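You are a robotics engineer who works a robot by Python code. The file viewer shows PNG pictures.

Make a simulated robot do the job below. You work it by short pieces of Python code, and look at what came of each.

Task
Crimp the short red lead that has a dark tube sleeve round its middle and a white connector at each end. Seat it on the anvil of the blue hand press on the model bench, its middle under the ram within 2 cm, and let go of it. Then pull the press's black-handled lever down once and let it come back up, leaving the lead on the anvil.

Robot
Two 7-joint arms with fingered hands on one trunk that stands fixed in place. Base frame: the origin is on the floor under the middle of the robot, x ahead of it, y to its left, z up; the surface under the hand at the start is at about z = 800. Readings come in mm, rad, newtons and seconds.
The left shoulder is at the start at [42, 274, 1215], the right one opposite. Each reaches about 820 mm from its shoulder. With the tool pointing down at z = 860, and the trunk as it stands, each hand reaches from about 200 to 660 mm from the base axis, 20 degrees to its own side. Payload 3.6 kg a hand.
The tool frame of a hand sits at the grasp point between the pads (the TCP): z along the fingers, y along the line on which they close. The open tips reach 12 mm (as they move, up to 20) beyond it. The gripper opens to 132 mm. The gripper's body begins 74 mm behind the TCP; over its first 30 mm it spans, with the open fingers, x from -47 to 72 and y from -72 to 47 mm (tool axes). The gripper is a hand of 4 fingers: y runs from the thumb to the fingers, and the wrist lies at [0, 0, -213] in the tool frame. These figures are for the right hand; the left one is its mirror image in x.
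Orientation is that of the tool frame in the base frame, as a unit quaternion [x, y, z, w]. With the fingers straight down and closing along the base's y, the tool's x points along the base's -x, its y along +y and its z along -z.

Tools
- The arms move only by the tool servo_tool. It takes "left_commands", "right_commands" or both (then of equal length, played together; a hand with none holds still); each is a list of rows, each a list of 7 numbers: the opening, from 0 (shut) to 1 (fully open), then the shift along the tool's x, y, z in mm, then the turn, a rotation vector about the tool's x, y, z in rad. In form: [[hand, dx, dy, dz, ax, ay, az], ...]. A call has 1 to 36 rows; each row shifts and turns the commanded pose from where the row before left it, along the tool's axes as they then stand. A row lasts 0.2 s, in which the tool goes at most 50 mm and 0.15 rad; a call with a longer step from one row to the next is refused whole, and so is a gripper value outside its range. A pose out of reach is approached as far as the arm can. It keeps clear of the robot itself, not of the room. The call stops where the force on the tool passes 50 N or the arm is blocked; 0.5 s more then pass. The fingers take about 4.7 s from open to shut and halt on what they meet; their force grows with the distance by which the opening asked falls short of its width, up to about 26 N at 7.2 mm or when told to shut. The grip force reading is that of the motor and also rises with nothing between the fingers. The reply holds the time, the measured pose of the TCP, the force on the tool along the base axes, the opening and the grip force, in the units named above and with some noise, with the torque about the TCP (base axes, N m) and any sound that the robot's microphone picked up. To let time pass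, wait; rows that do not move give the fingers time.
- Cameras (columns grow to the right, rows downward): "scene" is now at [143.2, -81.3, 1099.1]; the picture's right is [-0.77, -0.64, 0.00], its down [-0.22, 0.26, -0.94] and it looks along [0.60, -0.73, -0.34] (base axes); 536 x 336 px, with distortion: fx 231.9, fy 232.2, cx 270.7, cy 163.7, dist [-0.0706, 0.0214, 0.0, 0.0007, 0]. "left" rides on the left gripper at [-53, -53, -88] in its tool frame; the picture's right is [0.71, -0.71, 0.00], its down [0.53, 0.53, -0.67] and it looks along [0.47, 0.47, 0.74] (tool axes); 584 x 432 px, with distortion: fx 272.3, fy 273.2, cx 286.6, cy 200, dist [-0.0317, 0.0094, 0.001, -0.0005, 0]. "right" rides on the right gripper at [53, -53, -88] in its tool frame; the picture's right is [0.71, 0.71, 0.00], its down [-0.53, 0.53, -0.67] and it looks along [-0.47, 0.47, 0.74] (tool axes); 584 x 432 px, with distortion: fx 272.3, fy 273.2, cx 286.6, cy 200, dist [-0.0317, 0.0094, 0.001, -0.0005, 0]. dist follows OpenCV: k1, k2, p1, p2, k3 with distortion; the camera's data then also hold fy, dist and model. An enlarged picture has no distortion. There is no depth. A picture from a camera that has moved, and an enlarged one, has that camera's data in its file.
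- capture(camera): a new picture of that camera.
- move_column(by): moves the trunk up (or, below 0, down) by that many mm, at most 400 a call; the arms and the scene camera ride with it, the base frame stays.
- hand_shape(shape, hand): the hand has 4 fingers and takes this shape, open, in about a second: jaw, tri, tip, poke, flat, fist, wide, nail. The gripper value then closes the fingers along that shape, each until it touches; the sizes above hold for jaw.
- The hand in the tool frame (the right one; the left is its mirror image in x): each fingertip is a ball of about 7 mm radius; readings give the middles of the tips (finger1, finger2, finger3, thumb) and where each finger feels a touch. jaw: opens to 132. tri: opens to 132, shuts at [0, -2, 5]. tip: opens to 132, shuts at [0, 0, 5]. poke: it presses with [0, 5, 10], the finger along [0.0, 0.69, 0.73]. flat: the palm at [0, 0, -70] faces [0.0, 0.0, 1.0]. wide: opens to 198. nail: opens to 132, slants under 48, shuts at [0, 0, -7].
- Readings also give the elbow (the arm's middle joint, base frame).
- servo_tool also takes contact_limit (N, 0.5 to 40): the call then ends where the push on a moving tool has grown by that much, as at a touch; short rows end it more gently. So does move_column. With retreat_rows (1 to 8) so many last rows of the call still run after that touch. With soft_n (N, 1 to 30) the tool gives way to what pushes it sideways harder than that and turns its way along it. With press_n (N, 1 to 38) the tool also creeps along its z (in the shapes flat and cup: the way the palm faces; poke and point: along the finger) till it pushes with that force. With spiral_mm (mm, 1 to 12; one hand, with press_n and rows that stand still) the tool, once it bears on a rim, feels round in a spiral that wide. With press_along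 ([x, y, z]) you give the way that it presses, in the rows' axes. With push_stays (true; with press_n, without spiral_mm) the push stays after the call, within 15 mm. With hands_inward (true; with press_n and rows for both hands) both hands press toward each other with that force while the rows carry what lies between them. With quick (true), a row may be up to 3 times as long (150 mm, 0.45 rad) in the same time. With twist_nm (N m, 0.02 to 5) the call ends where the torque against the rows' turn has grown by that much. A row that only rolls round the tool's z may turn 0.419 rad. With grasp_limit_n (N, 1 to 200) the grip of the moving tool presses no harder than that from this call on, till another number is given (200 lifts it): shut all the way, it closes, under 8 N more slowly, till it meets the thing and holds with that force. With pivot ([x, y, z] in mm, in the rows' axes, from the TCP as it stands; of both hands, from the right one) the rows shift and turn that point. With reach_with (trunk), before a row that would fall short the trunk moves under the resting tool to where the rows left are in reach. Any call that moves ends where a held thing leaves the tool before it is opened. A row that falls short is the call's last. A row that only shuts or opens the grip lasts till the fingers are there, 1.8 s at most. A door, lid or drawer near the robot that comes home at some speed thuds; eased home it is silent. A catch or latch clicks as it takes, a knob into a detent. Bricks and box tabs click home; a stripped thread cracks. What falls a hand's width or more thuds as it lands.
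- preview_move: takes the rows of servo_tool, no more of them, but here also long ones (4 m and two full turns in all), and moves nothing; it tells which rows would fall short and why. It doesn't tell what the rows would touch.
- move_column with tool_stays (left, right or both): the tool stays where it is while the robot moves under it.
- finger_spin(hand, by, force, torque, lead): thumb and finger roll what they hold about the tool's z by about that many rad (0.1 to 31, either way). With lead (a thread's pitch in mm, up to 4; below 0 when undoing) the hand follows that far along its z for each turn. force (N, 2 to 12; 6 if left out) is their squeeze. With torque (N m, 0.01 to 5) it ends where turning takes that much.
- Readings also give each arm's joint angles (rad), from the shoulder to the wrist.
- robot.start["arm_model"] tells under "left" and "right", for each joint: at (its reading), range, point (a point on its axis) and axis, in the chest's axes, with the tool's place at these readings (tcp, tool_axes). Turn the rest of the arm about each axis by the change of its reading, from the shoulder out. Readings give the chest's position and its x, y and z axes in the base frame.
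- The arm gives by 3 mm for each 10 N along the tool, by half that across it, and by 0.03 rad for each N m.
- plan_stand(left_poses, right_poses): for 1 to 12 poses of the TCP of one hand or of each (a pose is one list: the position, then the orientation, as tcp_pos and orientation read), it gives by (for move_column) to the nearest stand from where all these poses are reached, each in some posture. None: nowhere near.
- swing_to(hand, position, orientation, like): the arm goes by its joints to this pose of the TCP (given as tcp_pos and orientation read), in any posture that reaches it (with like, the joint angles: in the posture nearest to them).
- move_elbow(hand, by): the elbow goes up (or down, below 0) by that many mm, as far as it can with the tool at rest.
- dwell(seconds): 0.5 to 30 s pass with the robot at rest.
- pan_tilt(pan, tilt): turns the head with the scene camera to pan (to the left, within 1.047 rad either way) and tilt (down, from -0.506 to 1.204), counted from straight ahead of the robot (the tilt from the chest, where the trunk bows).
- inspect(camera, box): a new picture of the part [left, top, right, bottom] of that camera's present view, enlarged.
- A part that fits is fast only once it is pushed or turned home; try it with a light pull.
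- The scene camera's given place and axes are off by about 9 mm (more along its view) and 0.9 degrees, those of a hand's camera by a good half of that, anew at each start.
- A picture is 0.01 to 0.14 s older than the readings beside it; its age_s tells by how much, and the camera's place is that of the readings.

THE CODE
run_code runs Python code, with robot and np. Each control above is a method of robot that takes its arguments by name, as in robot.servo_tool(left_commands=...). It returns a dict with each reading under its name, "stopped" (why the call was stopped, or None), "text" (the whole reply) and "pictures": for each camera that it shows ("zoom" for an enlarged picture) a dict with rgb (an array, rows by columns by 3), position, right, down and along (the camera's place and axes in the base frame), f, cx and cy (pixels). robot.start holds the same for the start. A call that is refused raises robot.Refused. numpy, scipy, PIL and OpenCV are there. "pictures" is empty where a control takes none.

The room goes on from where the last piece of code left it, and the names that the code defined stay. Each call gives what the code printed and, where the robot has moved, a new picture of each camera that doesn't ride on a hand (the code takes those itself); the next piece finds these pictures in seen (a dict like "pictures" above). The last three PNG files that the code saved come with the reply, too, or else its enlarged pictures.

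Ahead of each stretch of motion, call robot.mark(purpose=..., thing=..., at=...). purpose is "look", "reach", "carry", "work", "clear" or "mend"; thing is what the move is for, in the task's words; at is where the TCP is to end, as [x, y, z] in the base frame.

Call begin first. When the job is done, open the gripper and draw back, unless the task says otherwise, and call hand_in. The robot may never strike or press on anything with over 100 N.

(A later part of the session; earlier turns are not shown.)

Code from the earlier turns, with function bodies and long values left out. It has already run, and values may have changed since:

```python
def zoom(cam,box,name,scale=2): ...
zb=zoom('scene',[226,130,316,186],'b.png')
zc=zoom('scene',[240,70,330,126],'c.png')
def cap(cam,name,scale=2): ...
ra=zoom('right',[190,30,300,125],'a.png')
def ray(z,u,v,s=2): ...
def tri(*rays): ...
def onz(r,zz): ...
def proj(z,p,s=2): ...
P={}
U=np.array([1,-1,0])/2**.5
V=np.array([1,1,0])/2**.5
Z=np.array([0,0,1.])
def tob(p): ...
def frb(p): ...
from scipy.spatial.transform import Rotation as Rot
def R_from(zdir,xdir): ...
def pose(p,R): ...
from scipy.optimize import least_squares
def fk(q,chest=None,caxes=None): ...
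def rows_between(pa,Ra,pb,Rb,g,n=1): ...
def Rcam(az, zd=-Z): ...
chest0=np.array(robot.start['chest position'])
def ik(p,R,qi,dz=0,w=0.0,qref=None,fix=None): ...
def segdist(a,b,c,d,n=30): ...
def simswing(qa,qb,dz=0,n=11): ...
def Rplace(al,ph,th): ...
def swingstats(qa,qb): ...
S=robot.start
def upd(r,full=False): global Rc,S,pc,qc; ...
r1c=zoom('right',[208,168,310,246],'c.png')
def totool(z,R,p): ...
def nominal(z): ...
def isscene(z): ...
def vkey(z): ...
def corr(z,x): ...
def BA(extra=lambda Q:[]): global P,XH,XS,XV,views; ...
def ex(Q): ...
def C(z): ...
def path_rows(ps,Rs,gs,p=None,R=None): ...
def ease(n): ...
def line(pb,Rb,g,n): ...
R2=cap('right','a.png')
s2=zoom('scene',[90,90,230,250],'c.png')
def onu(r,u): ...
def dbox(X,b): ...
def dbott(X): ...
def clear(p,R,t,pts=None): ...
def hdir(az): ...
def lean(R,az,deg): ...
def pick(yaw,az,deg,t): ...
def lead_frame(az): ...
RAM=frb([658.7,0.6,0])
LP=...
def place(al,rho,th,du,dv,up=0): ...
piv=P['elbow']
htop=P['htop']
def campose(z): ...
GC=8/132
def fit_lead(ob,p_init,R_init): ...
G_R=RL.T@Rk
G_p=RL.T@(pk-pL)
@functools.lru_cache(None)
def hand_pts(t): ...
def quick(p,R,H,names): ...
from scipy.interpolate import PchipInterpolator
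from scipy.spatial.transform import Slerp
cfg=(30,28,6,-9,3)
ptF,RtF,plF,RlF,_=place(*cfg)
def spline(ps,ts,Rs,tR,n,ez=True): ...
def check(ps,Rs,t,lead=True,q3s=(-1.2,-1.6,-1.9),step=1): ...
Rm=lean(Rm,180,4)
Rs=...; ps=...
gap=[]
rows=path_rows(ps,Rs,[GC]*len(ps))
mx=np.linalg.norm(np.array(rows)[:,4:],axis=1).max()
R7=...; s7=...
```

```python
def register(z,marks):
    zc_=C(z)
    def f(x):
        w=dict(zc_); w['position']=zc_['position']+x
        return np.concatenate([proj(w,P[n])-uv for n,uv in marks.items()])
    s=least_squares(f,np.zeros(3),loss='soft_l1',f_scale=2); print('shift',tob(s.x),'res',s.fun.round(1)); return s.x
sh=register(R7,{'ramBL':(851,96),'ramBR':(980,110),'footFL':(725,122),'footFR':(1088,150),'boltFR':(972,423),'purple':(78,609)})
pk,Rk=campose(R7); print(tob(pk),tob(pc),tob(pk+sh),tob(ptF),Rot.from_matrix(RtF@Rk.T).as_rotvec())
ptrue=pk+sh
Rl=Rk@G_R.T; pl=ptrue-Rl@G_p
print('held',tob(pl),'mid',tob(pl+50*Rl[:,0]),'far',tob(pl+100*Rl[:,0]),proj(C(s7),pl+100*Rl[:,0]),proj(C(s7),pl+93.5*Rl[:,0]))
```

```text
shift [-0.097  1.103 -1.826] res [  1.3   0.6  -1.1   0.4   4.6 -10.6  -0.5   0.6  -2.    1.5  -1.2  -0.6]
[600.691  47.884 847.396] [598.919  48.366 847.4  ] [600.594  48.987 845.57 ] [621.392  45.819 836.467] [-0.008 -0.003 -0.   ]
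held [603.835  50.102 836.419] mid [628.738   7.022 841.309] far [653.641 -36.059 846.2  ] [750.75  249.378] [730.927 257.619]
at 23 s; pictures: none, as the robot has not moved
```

```python
ds=[(4,-0.5,0),(9,-1,-0.5),(14,-2,-1.5),(18,-2.5,-3.2),(20,-2.7,-5),(20.5,-2.8,-6.5)]+[(20.5,-2.8,-7.5-i) for i in range(6)]
for d in ds: 
    c=clear(ptrue+frb(d),Rk,12); print(c['foot'],c['boltFL'],c['base'],end=' | ')
rows=path_rows([pc+frb(d) for d in ds],[Rc]*len(ds),[GC]*len(ds))
r=robot.servo_tool(right_commands=rows,contact_limit=2.0); upd(r)
R8=cap('right','a.png')
s8=zoom('scene',[215,175,310,235],'b.png')
```

```text
19.3 6.5 10.8 | 14.5 6.0 10.3 | 9.9 6.0 9.3 | 6.4 6.3 7.6 | 4.5 5.4 5.8 | 4.3 4.2 4.3 | 4.3 3.3 3.3 | 4.3 2.4 2.3 | 4.4 1.5 1.3 | 4.6 0.6 0.3 | 4.6 -0.2 -0.7 | 4.6 -1.0 -1.7 | t: 26.4
right_tcp_pos: [471.2, -408.8, 835.4]
right_orientation: [0.71, -0.645, 0.273, -0.08]
right_wrist_force: [0.1, 0.2, 2.3]
right_moment: [0.0, 0.04, -0.05]
right_gripper_width: 15.9
right_grasp_force: 7.3
right_shape: jaw
right_fingertips: [[13.3, 0.1, 3.6], [-0.1, 11.9, 4.2], [-12.7, 0.5, 4.0], [-0.7, -10.7, 3.0]]
right_touch: [[10.3, 0.7, 5.4], [0.1, 10.1, 4.6], [-7.9, 1.4, 4.0], [-2.3, -6.0, 2.9]]
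right_joint angles: [1.122, 1.285, -1.677, 1.97, -2.541, 1.019, 1.297]
right_elbow: [218.0, -538.3, 1186.8]
right joints allow a turn about the tool's z of: [2.618, -4.887]
chest position: [5.5, -0.5, 1189.4]
stopped in row 12 (right hand): the force on the tool changed by as much as was asked; the commanded pose now lies on the row's line, as far along as the tool got
stopped stopped in row 12 (right hand): the force on the tool changed by as much as was asked; the commanded pose now lies on the row's line, as far along as the tool got tcp [622.254  44.123 835.4  ] zdir [ 0.515  0.178 -0.838] elbow [ 534.785 -226.486 1186.8  ] forearm-lever 93
a.png {'position': array([ 476.1, -429. ,  948.8]), 'right': array([-0.602, -0.789, -0.127]), 'down': array([-0.797,  0.582,  0.164]), 'along': array([-0.056,  0.2  , -0.978]), 'f': 272.3, 'cx': 286.6, 'cy': 200.0, 'fy': 273.2, 'dist': array([-0.032,  0.009,  0.001, -0.001,  0.   ]), 'model': 'radial', 'age_s': 0.078}
b.png 5.46 times; it has an f, cx and cy of its own 1267.3 313.4 -61.8 (332, 536, 3)
at 26 s; pictures: scene, a.png, b.png
```

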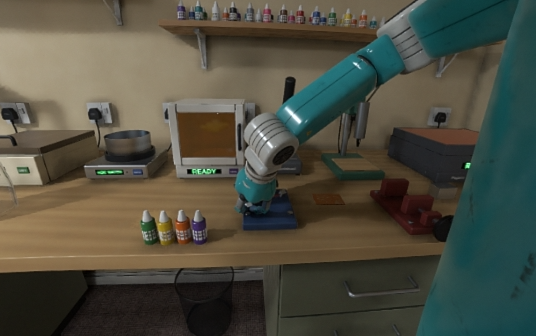

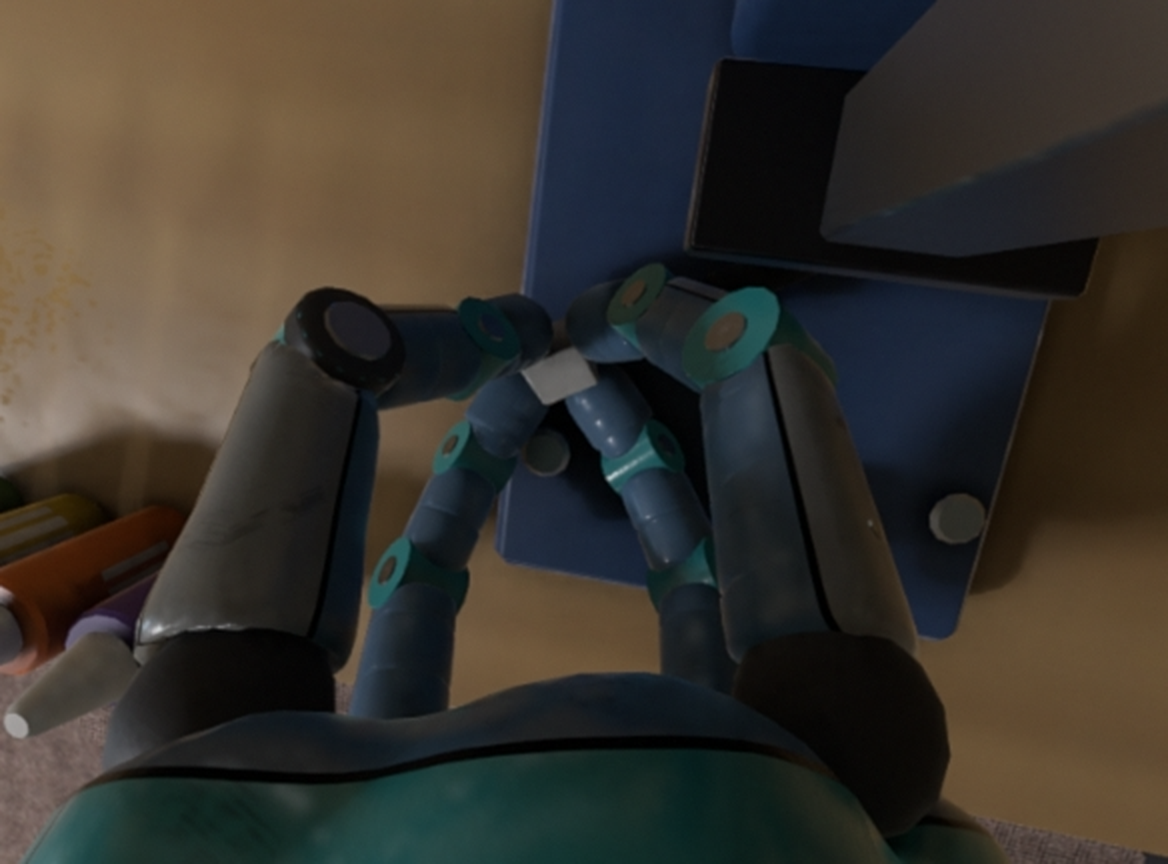

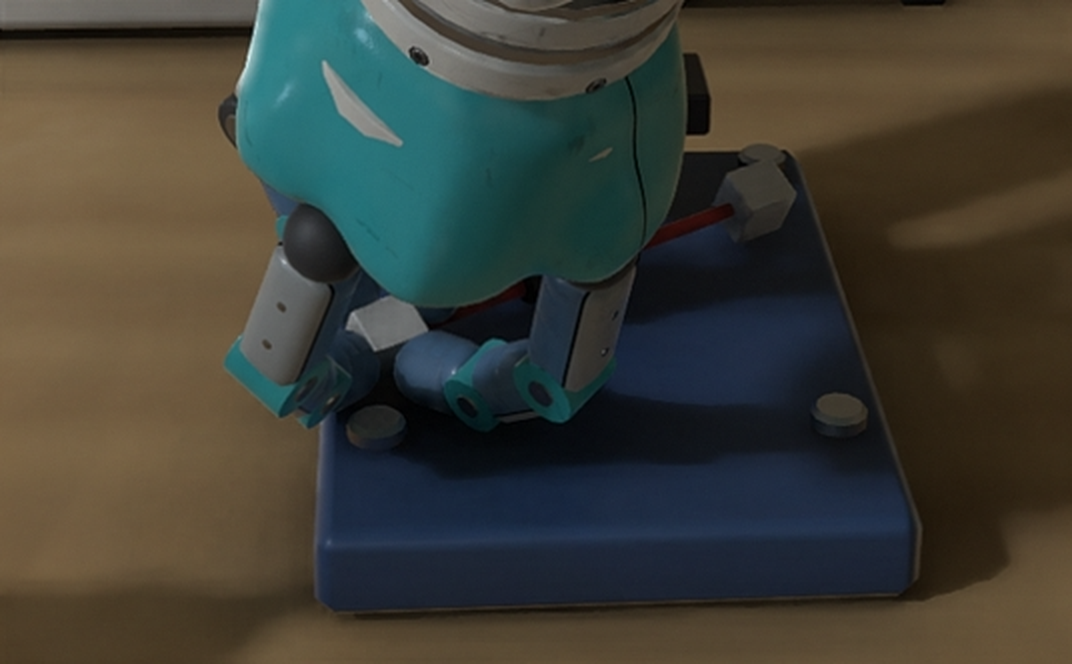

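```python
sh=register(R8,{'ramBL':(822,238),'ramBR':(957,257),'footFL':(689,246),'boltFR':(957,519),'boltFL':(546,454),'purple':(17,725)})
pk,Rk=campose(R8); ptrue=pk+sh; Rl=Rk@G_R.T; pl=ptrue-Rl@G_p
print(tob(ptrue),'held',tob(pl),'mid',tob(pl+50*Rl[:,0]),'far',tob(pl+100*Rl[:,0]),clear(ptrue+3*Z,Rk,17))
robot.mark(purpose='clear',thing='the short red lead',at=[float(x) for x in pc-45*Rc[:,2]])
rows=path_rows([pc+Z*d for d in (0.5,1.5,2.5,3,3)],[Rc]*5,[20/132]*5)
r=robot.servo_tool(right_commands=rows); upd(r)
R9=cap('right','a.png')
s9=zoom('scene',[215,175,310,235],'b.png')
```

```text
shift [0.097 0.343 0.203] res [-1.  -0.5  0.6 -2.2  0.5  1.9 -0.2  0.9 -0.8  0.3  0.7  0.1]
[621.433  45.765 835.523] held [624.709  46.867 826.383] mid [649.52    3.748 831.396] far [674.332 -39.372 836.408] {'foot': 1.3, 'ram': 5.1, 'head': 9.0, 'col': 30.4, 'base': 1.4, 'boltFL': 2.3, 'boltFR': 46.9, 'boltBR': 96.0, 'bott': 60.5, 'lever': 47.1}
t: 28.0
right_tcp_pos: [471.4, -407.9, 838.9]
right_orientation: [0.71, -0.645, 0.273, -0.08]
right_wrist_force: [0.9, -0.4, 0.8]
right_moment: [-0.02, -0.04, 0.0]
right_gripper_width: 19.1
right_grasp_force: 0.1
right_shape: jaw
right_fingertips: [[16.4, 0.0, 4.0], [-0.2, 14.0, 3.3], [-14.3, -0.2, 3.9], [-0.5, -13.1, 4.2]]
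right_joint angles: [1.127, 1.292, -1.676, 1.977, -2.536, 1.023, 1.292]
right_elbow: [215.7, -535.7, 1185.7]
right joints allow a turn about the tool's z of: [2.618, -4.887]
chest position: [5.7, -0.5, 1189.4]
stopped None tcp [621.759  44.901 838.9  ] zdir [ 0.515  0.178 -0.838] elbow [ 531.32  -226.274 1185.7  ] forearm-lever 93
a.png {'position': array([ 476.9, -429.4,  953.5]), 'right': array([-0.601, -0.789, -0.127]), 'down': array([-0.797,  0.581,  0.165]), 'along': array([-0.056,  0.201, -0.978]), 'f': 272.3, 'cx': 286.6, 'cy': 200.0, 'fy': 273.2, 'dist': array([-0.032,  0.009,  0.001, -0.001,  0.   ]), 'model': 'radial', 'age_s': 0.08}
b.png 5.46 times; it has an f, cx and cy of its own 1267.3 313.4 -61.8 (332, 536, 3)
at 28 s; pictures: scene, a.png, b.png
```

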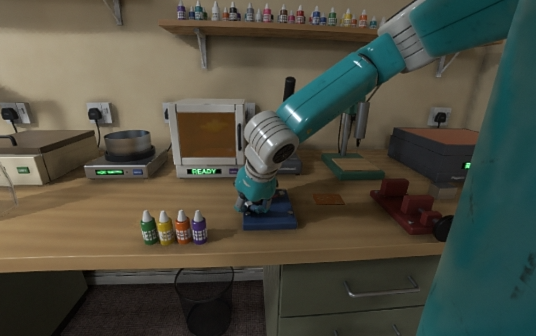

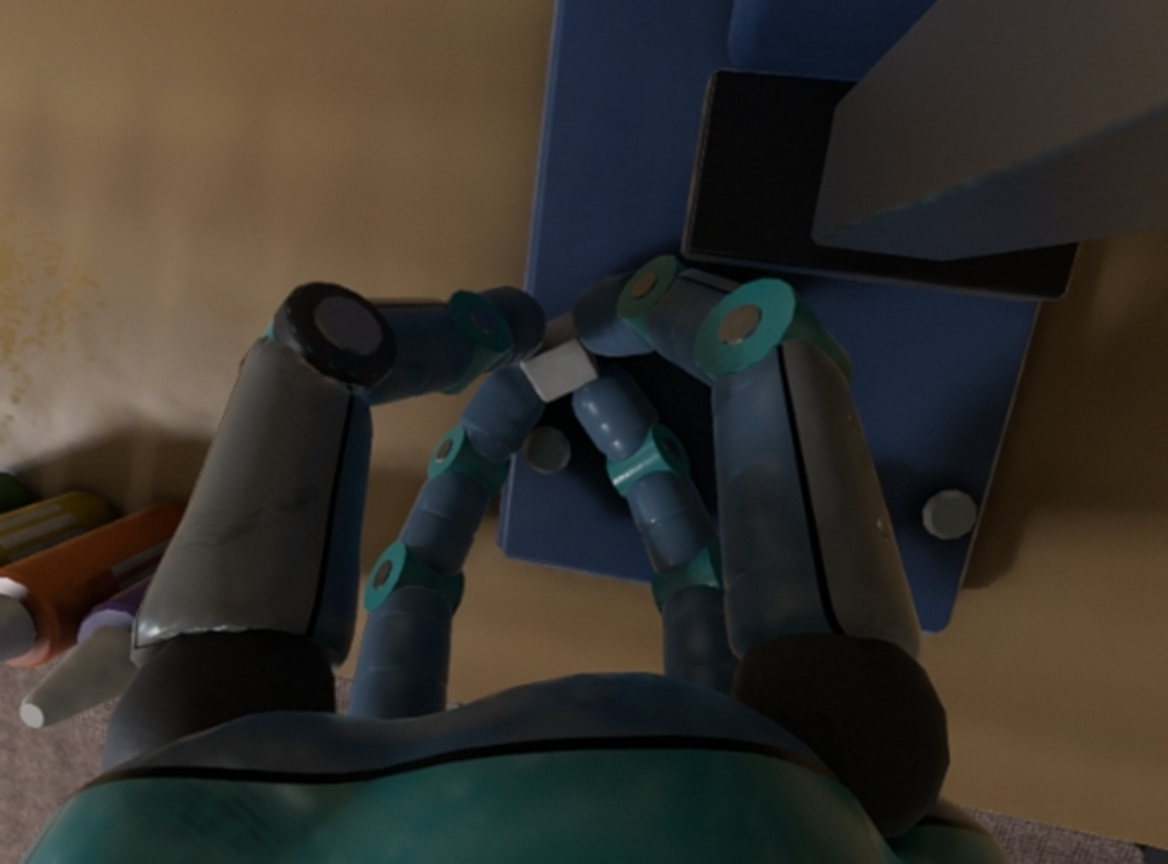

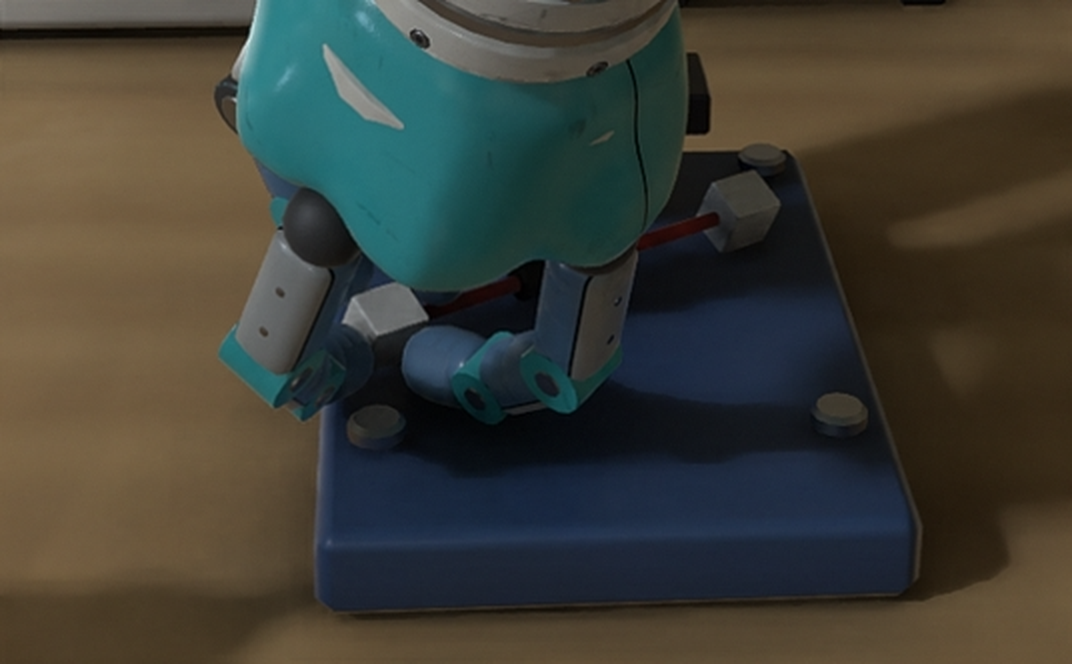

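```python
rows=path_rows([pc+frb(d) for d in ((-0.4,0,0),(-0.8,0,0.3),(-0.8,0,0.3))],[Rc]*3,[27/132]*3)
r=robot.servo_tool(right_commands=rows); upd(r)
R10=cap('right','a.png')
s10=zoom('scene',[215,175,310,235],'b.png')
```

```text
t: 29.3
right_tcp_pos: [471.3, -406.3, 839.4]
right_orientation: [0.71, -0.645, 0.273, -0.08]
right_wrist_force: [0.7, -0.1, 0.9]
right_moment: [-0.02, 0.0, 0.0]
right_gripper_width: 27.7
right_grasp_force: 0.1
right_shape: jaw
right_fingertips: [[18.7, 0.1, 4.6], [-0.5, 17.7, 3.6], [-18.3, -0.1, 4.8], [0.0, -19.7, 5.5]]
right_touch: [-, [-4.0, 22.6, 8.7], -, -]
right_joint angles: [1.127, 1.292, -1.676, 1.979, -2.536, 1.025, 1.293]
right_elbow: [215.7, -535.7, 1185.7]
right joints allow a turn about the tool's z of: [2.618, -4.887]
chest position: [5.6, -0.4, 1189.4]
stopped None tcp [620.557  45.962 839.4  ] zdir [ 0.515  0.178 -0.838] elbow [ 531.32  -226.274 1185.7  ] forearm-lever 93
a.png {'position': array([ 475.7, -428.8,  952.9]), 'right': array([-0.601, -0.789, -0.128]), 'down': array([-0.797,  0.581,  0.165]), 'along': array([-0.056,  0.201, -0.978]), 'f': 272.3, 'cx': 286.6, 'cy': 200.0, 'fy': 273.2, 'dist': array([-0.032,  0.009,  0.001, -0.001,  0.   ]), 'model': 'radial', 'age_s': 0.082}
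b.png 5.46 times; it has an f, cx and cy of its own 1267.3 313.4 -61.8 (332, 536, 3)
at 29 s; pictures: scene, a.png, b.png
```

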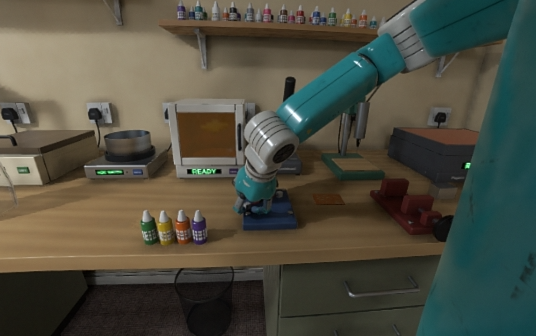

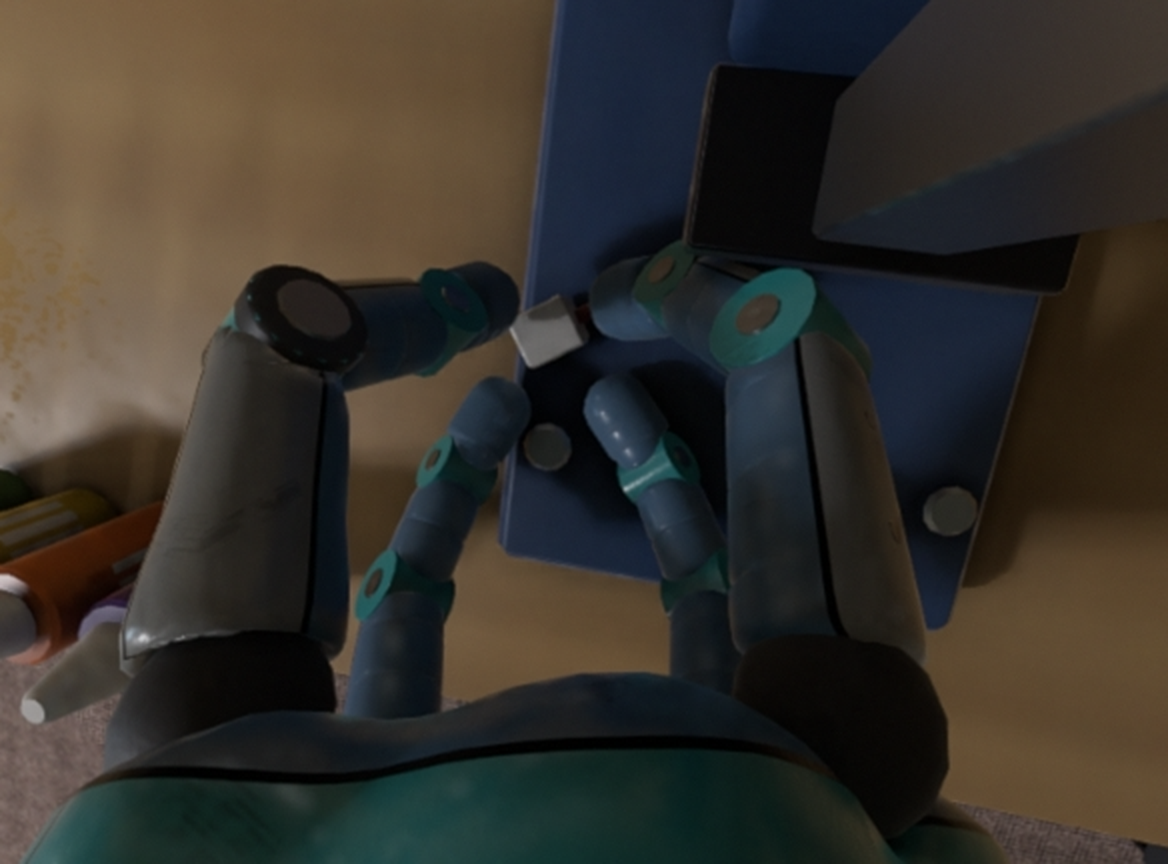

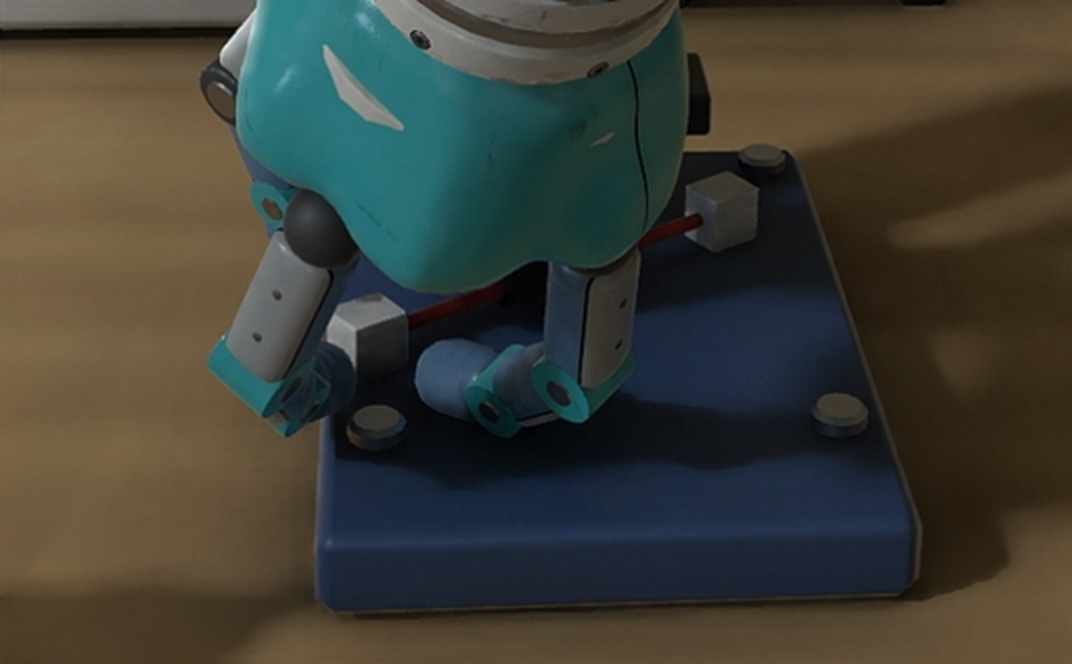

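```python
def shifted(z,x): w=C(z); w['position']=w['position']+x; return w
sh=register(R10,{'ramBL':(814,234),'ramBR':(946,253),'boltFR':(950,512),'boltFL':(547,447),'purple':(35,710)})
shs=register(s10,{'boltFR':(840,407),'boltFL':(376,418),'boltBR':(762,155)})
pn,e=tri(ray(shifted(R10,sh),546,333),ray(shifted(s10,shs),367,309)); print(tob(pn),e)
pfar=onz(ray(shifted(s10,shs),722,185),pn[2]); print(tob(pfar),np.linalg.norm(pfar-pn),'mid',tob((pn+pfar)/2),'ram',tob(RAM))
pk,Rk=campose(R10); ptrue=pk+sh; print(tob(ptrue),[tob(ptrue+Rk@np.array(t)).round(1) for t in S['right_fingertips']])
print('base left edge',[tob(onz(ray(shifted(R10,sh),u,v),817)) for u,v in [(553,30),(528,270),(501,530)]])
```

```text
shift [-0.108  0.321 -0.794] res [ 0.3  0.9 -0.6 -1.4  0.2  0.1  0.7  0.9 -0.3 -0.3]
shift [ 0.282 -0.249 -0.031] res [-0.9  0.1  0.7  1.2  0.2 -2. ]
[629.486  50.727 832.112] [0.0, 0.0]
[684.665 -32.528 832.112] 99.88023234240555 mid [657.075   9.1   832.112] ram [658.7   0.6   0. ]
[620.691  45.719 838.657] [array([636. ,  34.1, 840.1]), array([613.3,  33.8, 827.3]), array([610.5,  58.8, 829.5]), array([633.5,  61. , 843.2])]
base left edge [array([697.513,  59.986, 817.   ]), array([643.048,  59.639, 817.   ]), array([574.276,  59.349, 817.   ])]
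at 29 s; pictures: none, as the robot has not moved
```

```python
Lv=htop-piv; Llen=np.linalg.norm(Lv); a0=np.degrees(np.arctan2(-Lv@U,Lv[2])); print(tob(piv),tob(htop),Llen,a0)
for z,u,v in [(r1c,520,358),(r1c,630,485),(r1c,160,620),(r1c,270,797),(zc,497,455),(zc,608,470),(zc,538,100),(zc,662,112),(r1c,590,365),(r1c,635,427),(r1c,930,100),(r1c,975,150)]:
    p,e=tri(ray(C(z),u,v),(piv,Lv/Llen)); print(round((p-piv)@Lv/Llen),2*e[0],end=' | ')
print()
# the axle seen in two views
print('axle',tob(tri(ray(C(zb),602,232),ray(C(ra),362,430))[0]))
RH=158
def lever_pose(a,gam,beta,r=RH,depth=2):
    a_,g,b=np.radians([a,gam,beta]); e=-U*np.sin(a_)+Z*np.cos(a_); m=-U*np.cos(a_)-Z*np.sin(a_)
    z=(V*np.cos(g)+m*np.sin(g))*np.cos(b)-e*np.sin(b); c=-m*np.cos(g)+V*np.sin(g)
    R=R_from(z,(c+np.cross(z,c))/2**.5); return piv+r*e-depth*z,R
for gam,beta in ((0,0),(15,0),(15,12),(30,0),(30,12)):
    print(gam,beta)
    for q3 in (-1.65,-0.9):
        q=qc.copy()
        for a in (a0,60,90,115):
            p_,R_=lever_pose(a,gam,beta); q,e=ik(p_,R_,q,0,fix=(2,q3)); _,_,pts=fk(q); print('  ',round(a),q.round(2),round(e,1),'wrist',tob(pts[5]).round(),'elbow',tob(pts[3]).round())
```

```text
[691.782 -33.735 942.793] [ 595.818  -33.692 1108.936] 191.86572589699372 30.010714866282058
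121 9.8 | 120 9.2 | 187 9.6 | 190 10.0 | 123 9.8 | 122 10.2 | 191 9.8 | 191 10.0 | 112 4.4 | 112 4.4 | 15 5.4 | 13 4.0 | 
axle [690.288 -23.524 942.832]
0 0
   30 [ 0.9   1.92 -1.65  1.84 -2.31 -1.04  0.87] 0.0 wrist [ 613. -249. 1080.] elbow [ 447. -376. 1279.]
   60 [ 0.72  1.87 -1.65  1.97 -2.21 -1.06  0.04] 0.0 wrist [ 555. -249. 1022.] elbow [ 455. -374. 1262.]
   90 [ 0.57  1.66 -1.65  1.86 -2.18 -1.12 -0.66] 0.0 wrist [ 534. -249.  943.] elbow [ 476. -359. 1204.]
   115 [ 0.51  1.46 -1.65  1.6  -2.19 -1.19 -1.08] 0.0 wrist [ 549. -249.  876.] elbow [ 486. -338. 1144.]
   30 [ 0.17  1.92 -0.9   1.82 -2.28 -1.04  0.88] 0.0 wrist [ 613. -249. 1080.] elbow [ 446. -378. 1277.]
   60 [ 0.02  1.85 -0.9   1.96 -2.22 -1.02  0.08] 0.0 wrist [ 555. -249. 1022.] elbow [ 447. -385. 1253.]
   90 [-0.04  1.61 -0.9   1.85 -2.35 -0.97 -0.51] 0.0 wrist [ 534. -249.  943.] elbow [ 447. -395. 1177.]
   115 [-0.01  1.38 -0.9   1.59 -2.53 -0.99 -0.85] 0.0 wrist [ 549. -249.  876.] elbow [ 441. -386. 1107.]
15 0
   30 [ 1.02  1.87 -1.65  1.66 -2.66 -1.14  1.2 ] 0.0 wrist [ 661. -241. 1107.] elbow [ 459. -365. 1273.]
   60 [ 0.87  1.94 -1.65  1.95 -2.55 -0.89  0.4 ] 0.0 wrist [ 583. -241. 1070.] elbow [ 443. -380. 1282.]
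   90 [ 0.66  1.81 -1.65  2.01 -2.24 -0.79 -0.55] 0.0 wrist [ 534. -241.  998.] elbow [ 462. -371. 1247.]
   115 [ 0.55  1.61 -1.65  1.85 -2.04 -0.87 -1.21] 0.0 wrist [ 525. -241.  926.] elbow [ 480. -355. 1189.]
   30 [ 0.32  1.85 -0.9   1.64 -2.69 -1.12  1.25] 0.0 wrist [ 661. -241. 1107.] elbow [ 455. -374. 1262.]
   60 [ 0.12  1.94 -0.9   1.94 -2.49 -0.89  0.39] 0.0 wrist [ 583. -241. 1070.] elbow [ 443. -378. 1283.]
   90 [-0.01  1.78 -0.9   2.   -2.32 -0.72 -0.46] 0.0 wrist [ 534. -241.  998.] elbow [ 449. -389. 1232.]
   115 [-0.04  1.55 -0.9   1.84 -2.3  -0.68 -1.03] 0.0 wrist [ 525. -241.  926.] elbow [ 445. -395. 1158.]
15 12
   30 [ 1.11  1.98 -1.65  1.8  -2.82 -0.89  1.34] 0.0 wrist [ 638. -237. 1146.] elbow [ 435. -382. 1293.]
   60 [ 0.88  2.04 -1.65  2.14 -2.38 -0.62  0.25] 0.0 wrist [ 544. -237. 1091.] elbow [ 421. -392. 1302.]
   90 [ 0.6   1.83 -1.65  2.16 -1.83 -0.77 -0.97] 0.0 wrist [ 489. -237.  997.] elbow [ 458. -375. 1249.]
   115 [ 0.48  1.56 -1.65  1.92 -1.76 -1.   -1.51] 0.0 wrist [ 485. -237.  906.] elbow [ 479. -355. 1170.]
   30 [ 0.32  2.   -0.9   1.78 -2.7  -0.91  1.28] 0.0 wrist [ 638. -237. 1146.] elbow [ 437. -375. 1302.]
   60 [ 0.07  2.08 -0.9   2.12 -2.18 -0.71  0.13] 0.0 wrist [ 544. -237. 1091.] elbow [ 430. -370. 1322.]
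   90 [-0.08  1.8  -0.9   2.15 -1.85 -0.69 -0.94] 0.0 wrist [ 489. -237.  997.] elbow [ 445. -392. 1238.]
   115 [-0.1   1.49 -0.9   1.91 -1.95 -0.75 -1.41] 0.0 wrist [ 485. -237.  906.] elbow [ 436. -401. 1139.]
30 0
   30 [ 1.14  1.76 -1.71  1.46 -2.86 -1.33  1.36] 17.5 wrist [ 703. -224. 1119.] elbow [ 480. -342. 1262.]
   60 [ 0.94  1.96 -1.61  1.93 -2.86 -0.83  0.71] 21.1 wrist [ 598. -228. 1098.] elbow [ 440. -380. 1287.]
   90 [ 0.81  1.92 -1.65  2.12 -2.46 -0.45 -0.27] 0.0 wrist [ 534. -220. 1050.] elbow [ 447. -378. 1276.]
   115 [ 0.62  1.73 -1.65  2.07 -1.71 -0.55 -1.49] 0.0 wrist [ 503. -220.  973.] elbow [ 472. -363. 1223.]
   30 [ 0.42  1.85 -0.95  1.59 -2.86 -1.24  1.38] 35.4 wrist [ 675. -239. 1126.] elbow [ 457. -371. 1264.]
   60 [ 0.24  1.98 -0.89  1.92 -2.86 -0.84  0.78] 6.2 wrist [ 603. -224. 1114.] elbow [ 439. -375. 1298.]
   90 [ 0.08  1.91 -0.9   2.11 -2.44 -0.44 -0.25] 0.0 wrist [ 534. -220. 1050.] elbow [ 445. -380. 1274.]
   115 [-0.02  1.68 -0.9   2.05 -1.81 -0.39 -1.42] 0.0 wrist [ 503. -220.  973.] elbow [ 450. -392. 1199.]
30 12
   30 [ 1.08  1.88 -1.66  1.66 -2.86 -1.08  1.31] 53.8 wrist [ 665. -234. 1126.] elbow [ 457. -366. 1278.]
   60 [ 0.94  2.06 -1.59  2.11 -2.86 -0.54  0.71] 17.1 wrist [ 560. -223. 1121.] elbow [ 417. -393. 1306.]
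   90 [ 0.75  1.94 -1.65  2.28 -1.66 -0.4  -1.1 ] 0.0 wrist [ 489. -216. 1048.] elbow [ 442. -382. 1280.]
   115 [ 0.54  1.66 -1.65  2.13 -1.38 -0.78 -1.87] 0.0 wrist [ 464. -216.  952.] elbow [ 475. -361. 1202.]
   30 [ 0.23  2.03 -0.79  1.74 -2.86 -1.04  1.37] 37.6 wrist [ 647. -240. 1166.] elbow [ 435. -372. 1312.]
   60 [ 0.25  2.1  -0.9   2.08 -2.74 -0.58  0.69] 0.0 wrist [ 569. -216. 1135.] elbow [ 423. -371. 1331.]
   90 [ 0.02  1.94 -0.9   2.26 -1.61 -0.41 -1.09] 0.0 wrist [ 489. -216. 1048.] elbow [ 442. -380. 1281.]
   115 [-0.08  1.6  -0.9   2.12 -1.39 -0.59 -1.92] 0.0 wrist [ 464. -216.  952.] elbow [ 443. -399. 1176.]
at 29 s; pictures: none, as the robot has not moved
```

```python
def axial_pose(a,caz,r=165,k=1.0):
    a_=np.radians(a); e=-U*np.sin(a_)+Z*np.cos(a_)
    return piv+r*e, lean(Rcam(caz),180,a0+k*(a-a0))
for q3 in (-1.9,-1.6,-1.1):
    q=qc.copy()
    for a in (a0,50,70,90,110):
        p_,R_=axial_pose(a,0); q,e=ik(p_,R_,q,0,fix=(2,q3)); _,_,pts=fk(q); print('  ',round(a),q.round(2),round(e,1),'wrist',tob(pts[5]).round(),'elbow',tob(pts[3]).round())
    print()
pA=frb([560,25,925]); qA,e=ik(pA,Rc,qc,0,fix=(2,-1.67)); print(qA,e)
p_,R_=lever_pose(a0,8,0); pB=p_-60*R_[:,2]; qB,e=ik(pB,R_,np.array([0.9,1.92,-1.65,1.84,-2.31,-1.04,0.87]),0,fix=(2,-1.67)); print(qB,e)
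for s in np.linspace(0,1,11):
    t,Rt,pts=fk(qA+s*(qB-qA)); print(tob(t).round(),tob(Rt[:,2]).round(2),tob(pts[5]).round(),clear(t,Rt,40)['lever'])
```

```text
30 [ 1.97  1.74 -1.9   2.25 -1.82  1.39  0.89] 0.0 wrist [ 503.  -34. 1270.] elbow [ 476. -317. 1322.]
   50 [ 1.76  1.55 -1.91  2.51 -2.31  1.62  1.4 ] 18.9 wrist [ 418.  -18. 1187.] elbow [ 506. -267. 1308.]
   70 [ 1.41  1.25 -1.99  2.51 -2.84  2.01  1.7 ] 34.8 wrist [ 369.  -22. 1070.] elbow [ 538. -194. 1229.]
   90 [ 1.7   0.37 -2.57  2.25 -2.12  2.01  2.64] 53.9 wrist [309.  18. 970.] elbow [ 448.   57. 1221.]
   110 [ 1.39  0.39 -2.57  1.69 -2.34  2.01  2.41] 126.0 wrist [381.  51. 851.] elbow [ 465.   23. 1127.]

   30 [ 1.71  1.75 -1.6   2.25 -1.83  1.44  0.88] 0.0 wrist [ 503.  -34. 1270.] elbow [ 480. -320. 1308.]
   50 [ 1.5   1.57 -1.6   2.51 -2.32  1.69  1.33] 19.7 wrist [ 419.  -18. 1187.] elbow [ 510. -276. 1281.]
   70 [ 1.22  1.31 -1.72  2.51 -2.86  2.01  1.54] 42.0 wrist [ 375.  -18. 1080.] elbow [ 535. -224. 1206.]
   90 [ 1.45  0.99 -2.27  2.26 -2.86  2.01  1.96] 100.6 wrist [384.  -8. 992.] elbow [ 537. -121. 1209.]
   110 [ 1.39  0.39 -2.57  1.69 -2.34  2.01  2.41] 126.0 wrist [381.  50. 851.] elbow [ 465.   23. 1127.]

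   30 [ 1.27  1.73 -1.1   2.25 -1.83  1.53  0.86] 0.0 wrist [ 503.  -34. 1270.] elbow [ 487. -322. 1283.]
   50 [ 1.06  1.53 -1.09  2.51 -2.35  1.81  1.21] 18.1 wrist [ 417.  -19. 1187.] elbow [ 515. -288. 1233.]
   70 [ 0.92  1.35 -1.28  2.51 -2.86  2.01  1.3 ] 55.7 wrist [ 386.  -16. 1100.] elbow [ 525. -260. 1171.]
   90 [ 1.34  1.11 -2.    2.29 -2.86  2.01  1.75] 120.1 wrist [ 389.    9. 1018.] elbow [ 541. -160. 1198.]
   110 [ 1.15  0.6  -2.34  1.49 -2.86  2.01  2.1 ] 149.2 wrist [430.  28. 810.] elbow [ 494.  -57. 1079.]

[ 1.285  1.459 -1.67   2.342 -2.428  1.227  1.344] 2.7448793887496966e-13
[ 0.888  1.961 -1.67   1.643 -2.525 -1.266  1.071] 2.943375795369146e-13
[560.  25. 925.] [ 0.52  0.18 -0.84] [ 450.  -13. 1103.] 30.6
[570.  37. 913.] [ 0.43  0.3  -0.85] [ 478.  -27. 1094.] 22.4
[581.  46. 909.] [ 0.36  0.43 -0.83] [ 505.  -45. 1086.] 11.9
[594.  50. 913.] [ 0.3   0.55 -0.78] [ 531.  -67. 1079.] 3.3
[607.  49. 924.] [ 0.24  0.67 -0.7 ] [ 555.  -93. 1073.] -4.1
[619.  40. 941.] [ 0.2   0.77 -0.61] [ 577. -123. 1070.] -6.5
[628.  25. 963.] [ 0.15  0.85 -0.5 ] [ 597. -156. 1070.] -8.3
[634.   4. 989.] [ 0.1   0.92 -0.39] [ 614. -191. 1072.] -6.7
[ 635.  -24. 1018.] [ 0.03  0.96 -0.28] [ 628. -228. 1077.] 2.8
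[ 630.  -57. 1050.] [-0.04  0.98 -0.17] [ 638. -267. 1086.] 13.8
[ 620.  -95. 1084.] [-0.12  0.99 -0.07] [ 646. -306. 1099.] 45.7
at 29 s; pictures: none, as the robot has not moved
```

```python
GAM=8
p_,RB=lever_pose(a0,GAM,0); pB=p_-50*RB[:,2]; qB,e=ik(pB,RB,qB,0,fix=(2,-1.67))
def Rz(zb,cb):
    z=frb(zb); z/=np.linalg.norm(z); c=frb(cb); c-=z*(c@z); c/=np.linalg.norm(c); return R_from(z,(c+np.cross(z,c))/2**.5)
way=[(pc,Rc),(pc-28*Rc[:,2],Rc),(frb([560,0,878]),Rz([0.42,0.28,-0.86],[1,0.2,0.5])),(frb([548,-85,915]),Rz([0.25,0.55,-0.8],[1,0,0.4])),(frb([585,-115,1010]),Rz([0.03,0.9,-0.42],[1,0,0.5])),(pB,RB)]
qs=[]; q=qc.copy()
for (p_,R_),g6 in zip(way,(1.0,1.0,0.9,0.1,-0.8,-1.27)):
    qi=q.copy(); qi[5]=g6; qi[4]=-2.5; qi[6]=1.2
    q,e=ik(p_,R_,qi,0,fix=(2,-1.67)); qs.append(q); print(q,e)
```

```text
[ 1.123  1.287 -1.67   1.974 -2.535  1.025  1.29 ] 2.3781613522593033e-13
[ 1.162  1.337 -1.67   2.074 -2.512  1.078  1.301] 5.919568251052308e-13
[ 1.103  1.548 -1.67   2.298 -2.569  0.941  1.21 ] 7.043598580603401e-13
[ 0.903  2.011 -1.67   2.325 -2.576  0.193  1.177] 3.9867291978673587e-13
[ 0.808  2.106 -1.67   1.93  -2.638 -0.822  1.118] 3.268260559718624e-13
[ 0.905  1.953 -1.67   1.662 -2.523 -1.235  1.069] 6.289460240138203e-12
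at 29 s; pictures: none, as the robot has not moved
```

```python
ts=[0,0.1,0.28,0.52,0.8,1]; fq=PchipInterpolator(ts,np.array(qs)); n=25
ps=[];Rs=[]
for s in ease(n):
    t,Rt,_=fk(fq(s)); ps.append(t); Rs.append(Rot.from_matrix(Rt).as_matrix())
gs=[27/132 if s<0.45 else 62/132 for s in ease(n)]
for p_,R_,g in zip(ps,Rs,gs):
    c=clear(p_,R_,19 if g<0.3 else 38); k=min(c,key=c.get); print(tob(p_).round(),k,c[k],'lever',c['lever'],'bott',c['bott'])
rows=path_rows(ps,Rs,gs); print(np.linalg.norm(np.array(rows)[:,4:],axis=1).max())
arc=[lever_pose(a,GAM,0) for a in (a0,40,50,60,70,80,90,100,110)]
print(robot.preview_move(right_commands=path_rows(ps+[a[0] for a in arc],Rs+[a[1] for a in arc],gs+[0.3]*len(arc)))['text'])
```

```text
[619.  46. 845.] foot 1.7 lever 47.3 bott 58.3
[616.  46. 851.] foot 3.1 lever 46.7 bott 59.0
[612.  44. 858.] foot 6.9 lever 45.3 bott 61.3
[606.  41. 863.] ram 12.2 lever 43.1 bott 65.2
[595.  36. 866.] ram 18.4 lever 41.9 bott 71.2
[580.  29. 870.] ram 29.1 lever 41.4 bott 78.3
[565.  19. 874.] base 36.7 lever 39.3 bott 89.7
[559.   4. 877.] lever 32.9 lever 32.9 bott 105.6
[565. -18. 880.] lever 21.4 lever 21.4 bott 126.7
[569. -45. 884.] lever 26.6 lever 26.6 bott 154.4
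[568. -71. 892.] lever 50.3 lever 50.3 bott 181.8
[561. -86. 904.] lever 72.3 lever 72.3 bott 192.1
[546. -84. 916.] lever 79.5 lever 79.5 bott 197.2
[540. -78. 930.] lever 78.5 lever 78.5 bott 201.5
[546. -80. 946.] lever 68.4 lever 68.4 bott 213.2
[559. -89. 965.] lever 59.2 lever 59.2 bott 230.5
[ 572. -100.  984.] lever 51.9 lever 51.9 bott 251.8
[ 581. -111. 1002.] lever 51.5 lever 51.5 bott 272.2
[ 588. -117. 1018.] lever 51.9 lever 51.9 bott 285.7
[ 594. -117. 1033.] lever 49.5 lever 49.5 bott 290.5
[ 599. -112. 1046.] lever 45.2 lever 45.2 bott 291.3
[ 605. -105. 1058.] lever 40.8 lever 40.8 bott 290.5
[ 611.  -98. 1069.] lever 37.7 lever 37.7 bott 289.3
[ 615.  -91. 1077.] lever 36.3 lever 36.3 bott 288.4
[ 619.  -85. 1083.] lever 36.2 lever 36.2 bott 287.9
0.13167972470852185
every row is in reach
right fingertips at the last pose, as now bent (base frame): [[369.0, -411.0, 904.0], [372.0, -420.0, 880.0], [355.0, -402.0, 870.0], [351.0, -392.0, 896.0]]
at 29 s; pictures: scene
```

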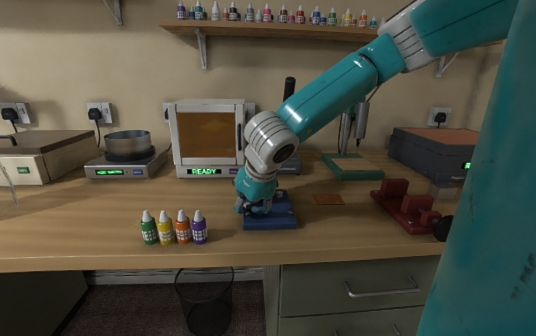

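```python
pk2,Rk2=campose(R2); nrm=Rk2@np.array([1,1,0])/2**.5
cam_pts=[]
for u,v in [(256,103),(293,68),(345,125),(315,148),(298,45)]:
    o,d=ray(C(s2),u,v); p=Rk2.T@(o+d*((pk2-o)@nrm)/(d@nrm)-pk2); cam_pts.append(list(p)+[12]); print(p.round())
def hp(t): return np.vstack([hand_pts(t),cam_pts])
from scipy.interpolate import BSpline
ctrl=np.array([pc,pc-22*Rc[:,2],frb([560,28,866]),frb([528,-40,872]),frb([535,-100,930]),frb([585,-112,1020]),pB])
kn=np.r_[[0]*4,0.25,0.5,0.75,[1]*4]; fp=BSpline(kn,ctrl,3)
fw=PchipInterpolator([0,0.15,0.4,0.62,0.82,1],np.array([qs[0][4:],[-2.52,1.06,1.3],[-2.55,0.8,1.24],[-2.57,0.05,1.17],[-2.58,-0.75,1.12],qs[-1][4:]]))
n=26; ps=[];Rs=[]; q=qs[0].copy()
for s in ease(n):
    q[4:]=fw(s)
    def f(x): qq=q.copy(); qq[[0,1,3]]=x; return fk(qq)[0]-fp(s)
    q[[0,1,3]]=least_squares(f,q[[0,1,3]]).x
    ps.append(fp(s)); Rs.append(Rot.from_matrix(fk(q)[1]).as_matrix())
gs=[27/132 if s<0.55 else 62/132 for s in ease(n)]; lv=[]
for p_,R_,g in zip(ps,Rs,gs):
    c=clear(p_,R_,0,hp(19 if g<0.3 else 38)); k=min(c,key=c.get); lv.append(c['lever']); print(tob(p_).round(),tob(R_[:,2]).round(2),k,c[k],'lever',c['lever'])
rows=path_rows(ps,Rs,gs); mx=np.linalg.norm(np.array(rows)[:,4:],axis=1).max(); print(mx)
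tx=robot.preview_move(right_commands=path_rows(ps+[a[0] for a in arc],Rs+[a[1] for a in arc],gs+[0.3]*len(arc)))['text']; print(tx)
if min(lv)>20 and mx<0.15 and tx.startswith('every row'):
    robot.mark(purpose='reach',thing="the press's black-handled lever",at=[float(x) for x in arc[0][0]])
    r=robot.servo_tool(right_commands=rows); upd(r)
    R11=cap('right','a.png')
    s11=zoom('scene',[226,175,316,231],'b.png')
```

```text
[  71.  -71. -107.]
[  61.  -61. -120.]
[ 51. -51. -96.]
[ 60. -60. -87.]
[  58.  -58. -129.]
[618.  45. 843.] [ 0.52  0.18 -0.84] foot 2.7 lever 46.8
[615.  44. 847.] [ 0.51  0.18 -0.84] foot 4.6 lever 46.2
[610.  42. 851.] [ 0.51  0.18 -0.84] ram 8.4 lever 45.5
[603.  40. 855.] [ 0.5   0.19 -0.84] ram 11.2 lever 44.6
[595.  37. 858.] [ 0.49  0.19 -0.85] ram 15.7 lever 43.2
[586.  32. 861.] [ 0.48  0.2  -0.86] ram 21.7 lever 41.8
[576.  27. 863.] [ 0.46  0.22 -0.86] base 25.5 lever 39.1
[566.  19. 865.] [ 0.43  0.24 -0.87] base 28.2 lever 35.4
[557.  10. 867.] [ 0.4   0.27 -0.88] lever 31.6 lever 31.6
[549.  -1. 869.] [ 0.37  0.3  -0.88] lever 28.8 lever 28.8
[543. -13. 871.] [ 0.33  0.33 -0.88] lever 28.4 lever 28.4
[538. -26. 875.] [ 0.3   0.38 -0.88] lever 32.0 lever 32.0
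[534. -39. 881.] [ 0.25  0.44 -0.86] lever 41.9 lever 41.9
[533. -51. 888.] [ 0.2   0.52 -0.83] base 54.7 lever 56.6
[533. -64. 898.] [ 0.16  0.6  -0.78] base 64.0 lever 70.7
[535. -75. 910.] [ 0.13  0.67 -0.73] base 76.3 lever 82.7
[539. -84. 925.] [ 0.09  0.74 -0.66] lever 84.1 lever 84.1
[546. -92. 941.] [ 0.06  0.81 -0.58] lever 78.3 lever 78.3
[554. -99. 959.] [ 0.02  0.87 -0.5 ] lever 70.5 lever 70.5
[ 563. -103.  979.] [-0.    0.9  -0.43] lever 61.0 lever 61.0
[ 574. -104.  999.] [-0.03  0.93 -0.35] lever 51.9 lever 51.9
[ 584. -103. 1019.] [-0.05  0.96 -0.28] lever 42.1 lever 42.1
[ 595. -100. 1038.] [-0.07  0.97 -0.22] lever 35.3 lever 35.3
[ 604.  -95. 1056.] [-0.09  0.98 -0.16] lever 32.5 lever 32.5
[ 612.  -90. 1071.] [-0.11  0.99 -0.11] lever 33.4 lever 33.4
[ 619.  -85. 1083.] [-0.12  0.99 -0.07] lever 36.2 lever 36.2
0.10987366260075256
every row is in reach
right fingertips at the last pose, as now bent (base frame): [[369.0, -410.0, 905.0], [372.0, -419.0, 880.0], [355.0, -401.0, 871.0], [351.0, -391.0, 896.0]]
t: 35.0
right_tcp_pos: [376.7, -496.0, 1082.5]
right_orientation: [-0.654, 0.328, -0.136, 0.668]
right_wrist_force: [-0.3, -0.2, -0.1]
right_moment: [-0.01, -0.02, -0.01]
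right_gripper_width: 62.0
right_grasp_force: 0.1
right_shape: jaw
right_fingertips: [[38.2, -0.5, 3.7], [0.3, 37.8, 5.2], [-36.8, -0.5, 5.1], [0.6, -38.1, 5.0]]
right_joint angles: [0.862, 1.96, -1.628, 1.674, -2.52, -1.229, 1.065]
right_elbow: [37.4, -577.0, 1286.8]
right joints allow a turn about the tool's z of: [1.92, -4.014]
chest position: [5.4, -0.6, 1189.4]
stopped None tcp [ 617.092  -84.358 1082.5  ] zdir [-0.119  0.99  -0.071] elbow [ 434.446 -381.555 1286.8  ] forearm-lever 264
a.png {'position': array([ 376. , -604.4, 1126.2]), 'right': array([ 0.353, -0.356, -0.865]), 'down': array([-0.935, -0.147, -0.322]), 'along': array([-0.013,  0.923, -0.385]), 'f': 272.3, 'cx': 286.6, 'cy': 200.0, 'fy': 273.2, 'dist': array([-0.032,  0.009,  0.001, -0.001,  0.   ]), 'model': 'radial', 'age_s': 0.096}
b.png 5.87 times; it has an f, cx and cy of its own 1362.4 266.4 -66.5 (332, 536, 3)
at 35 s; pictures: scene, a.png, b.png
```

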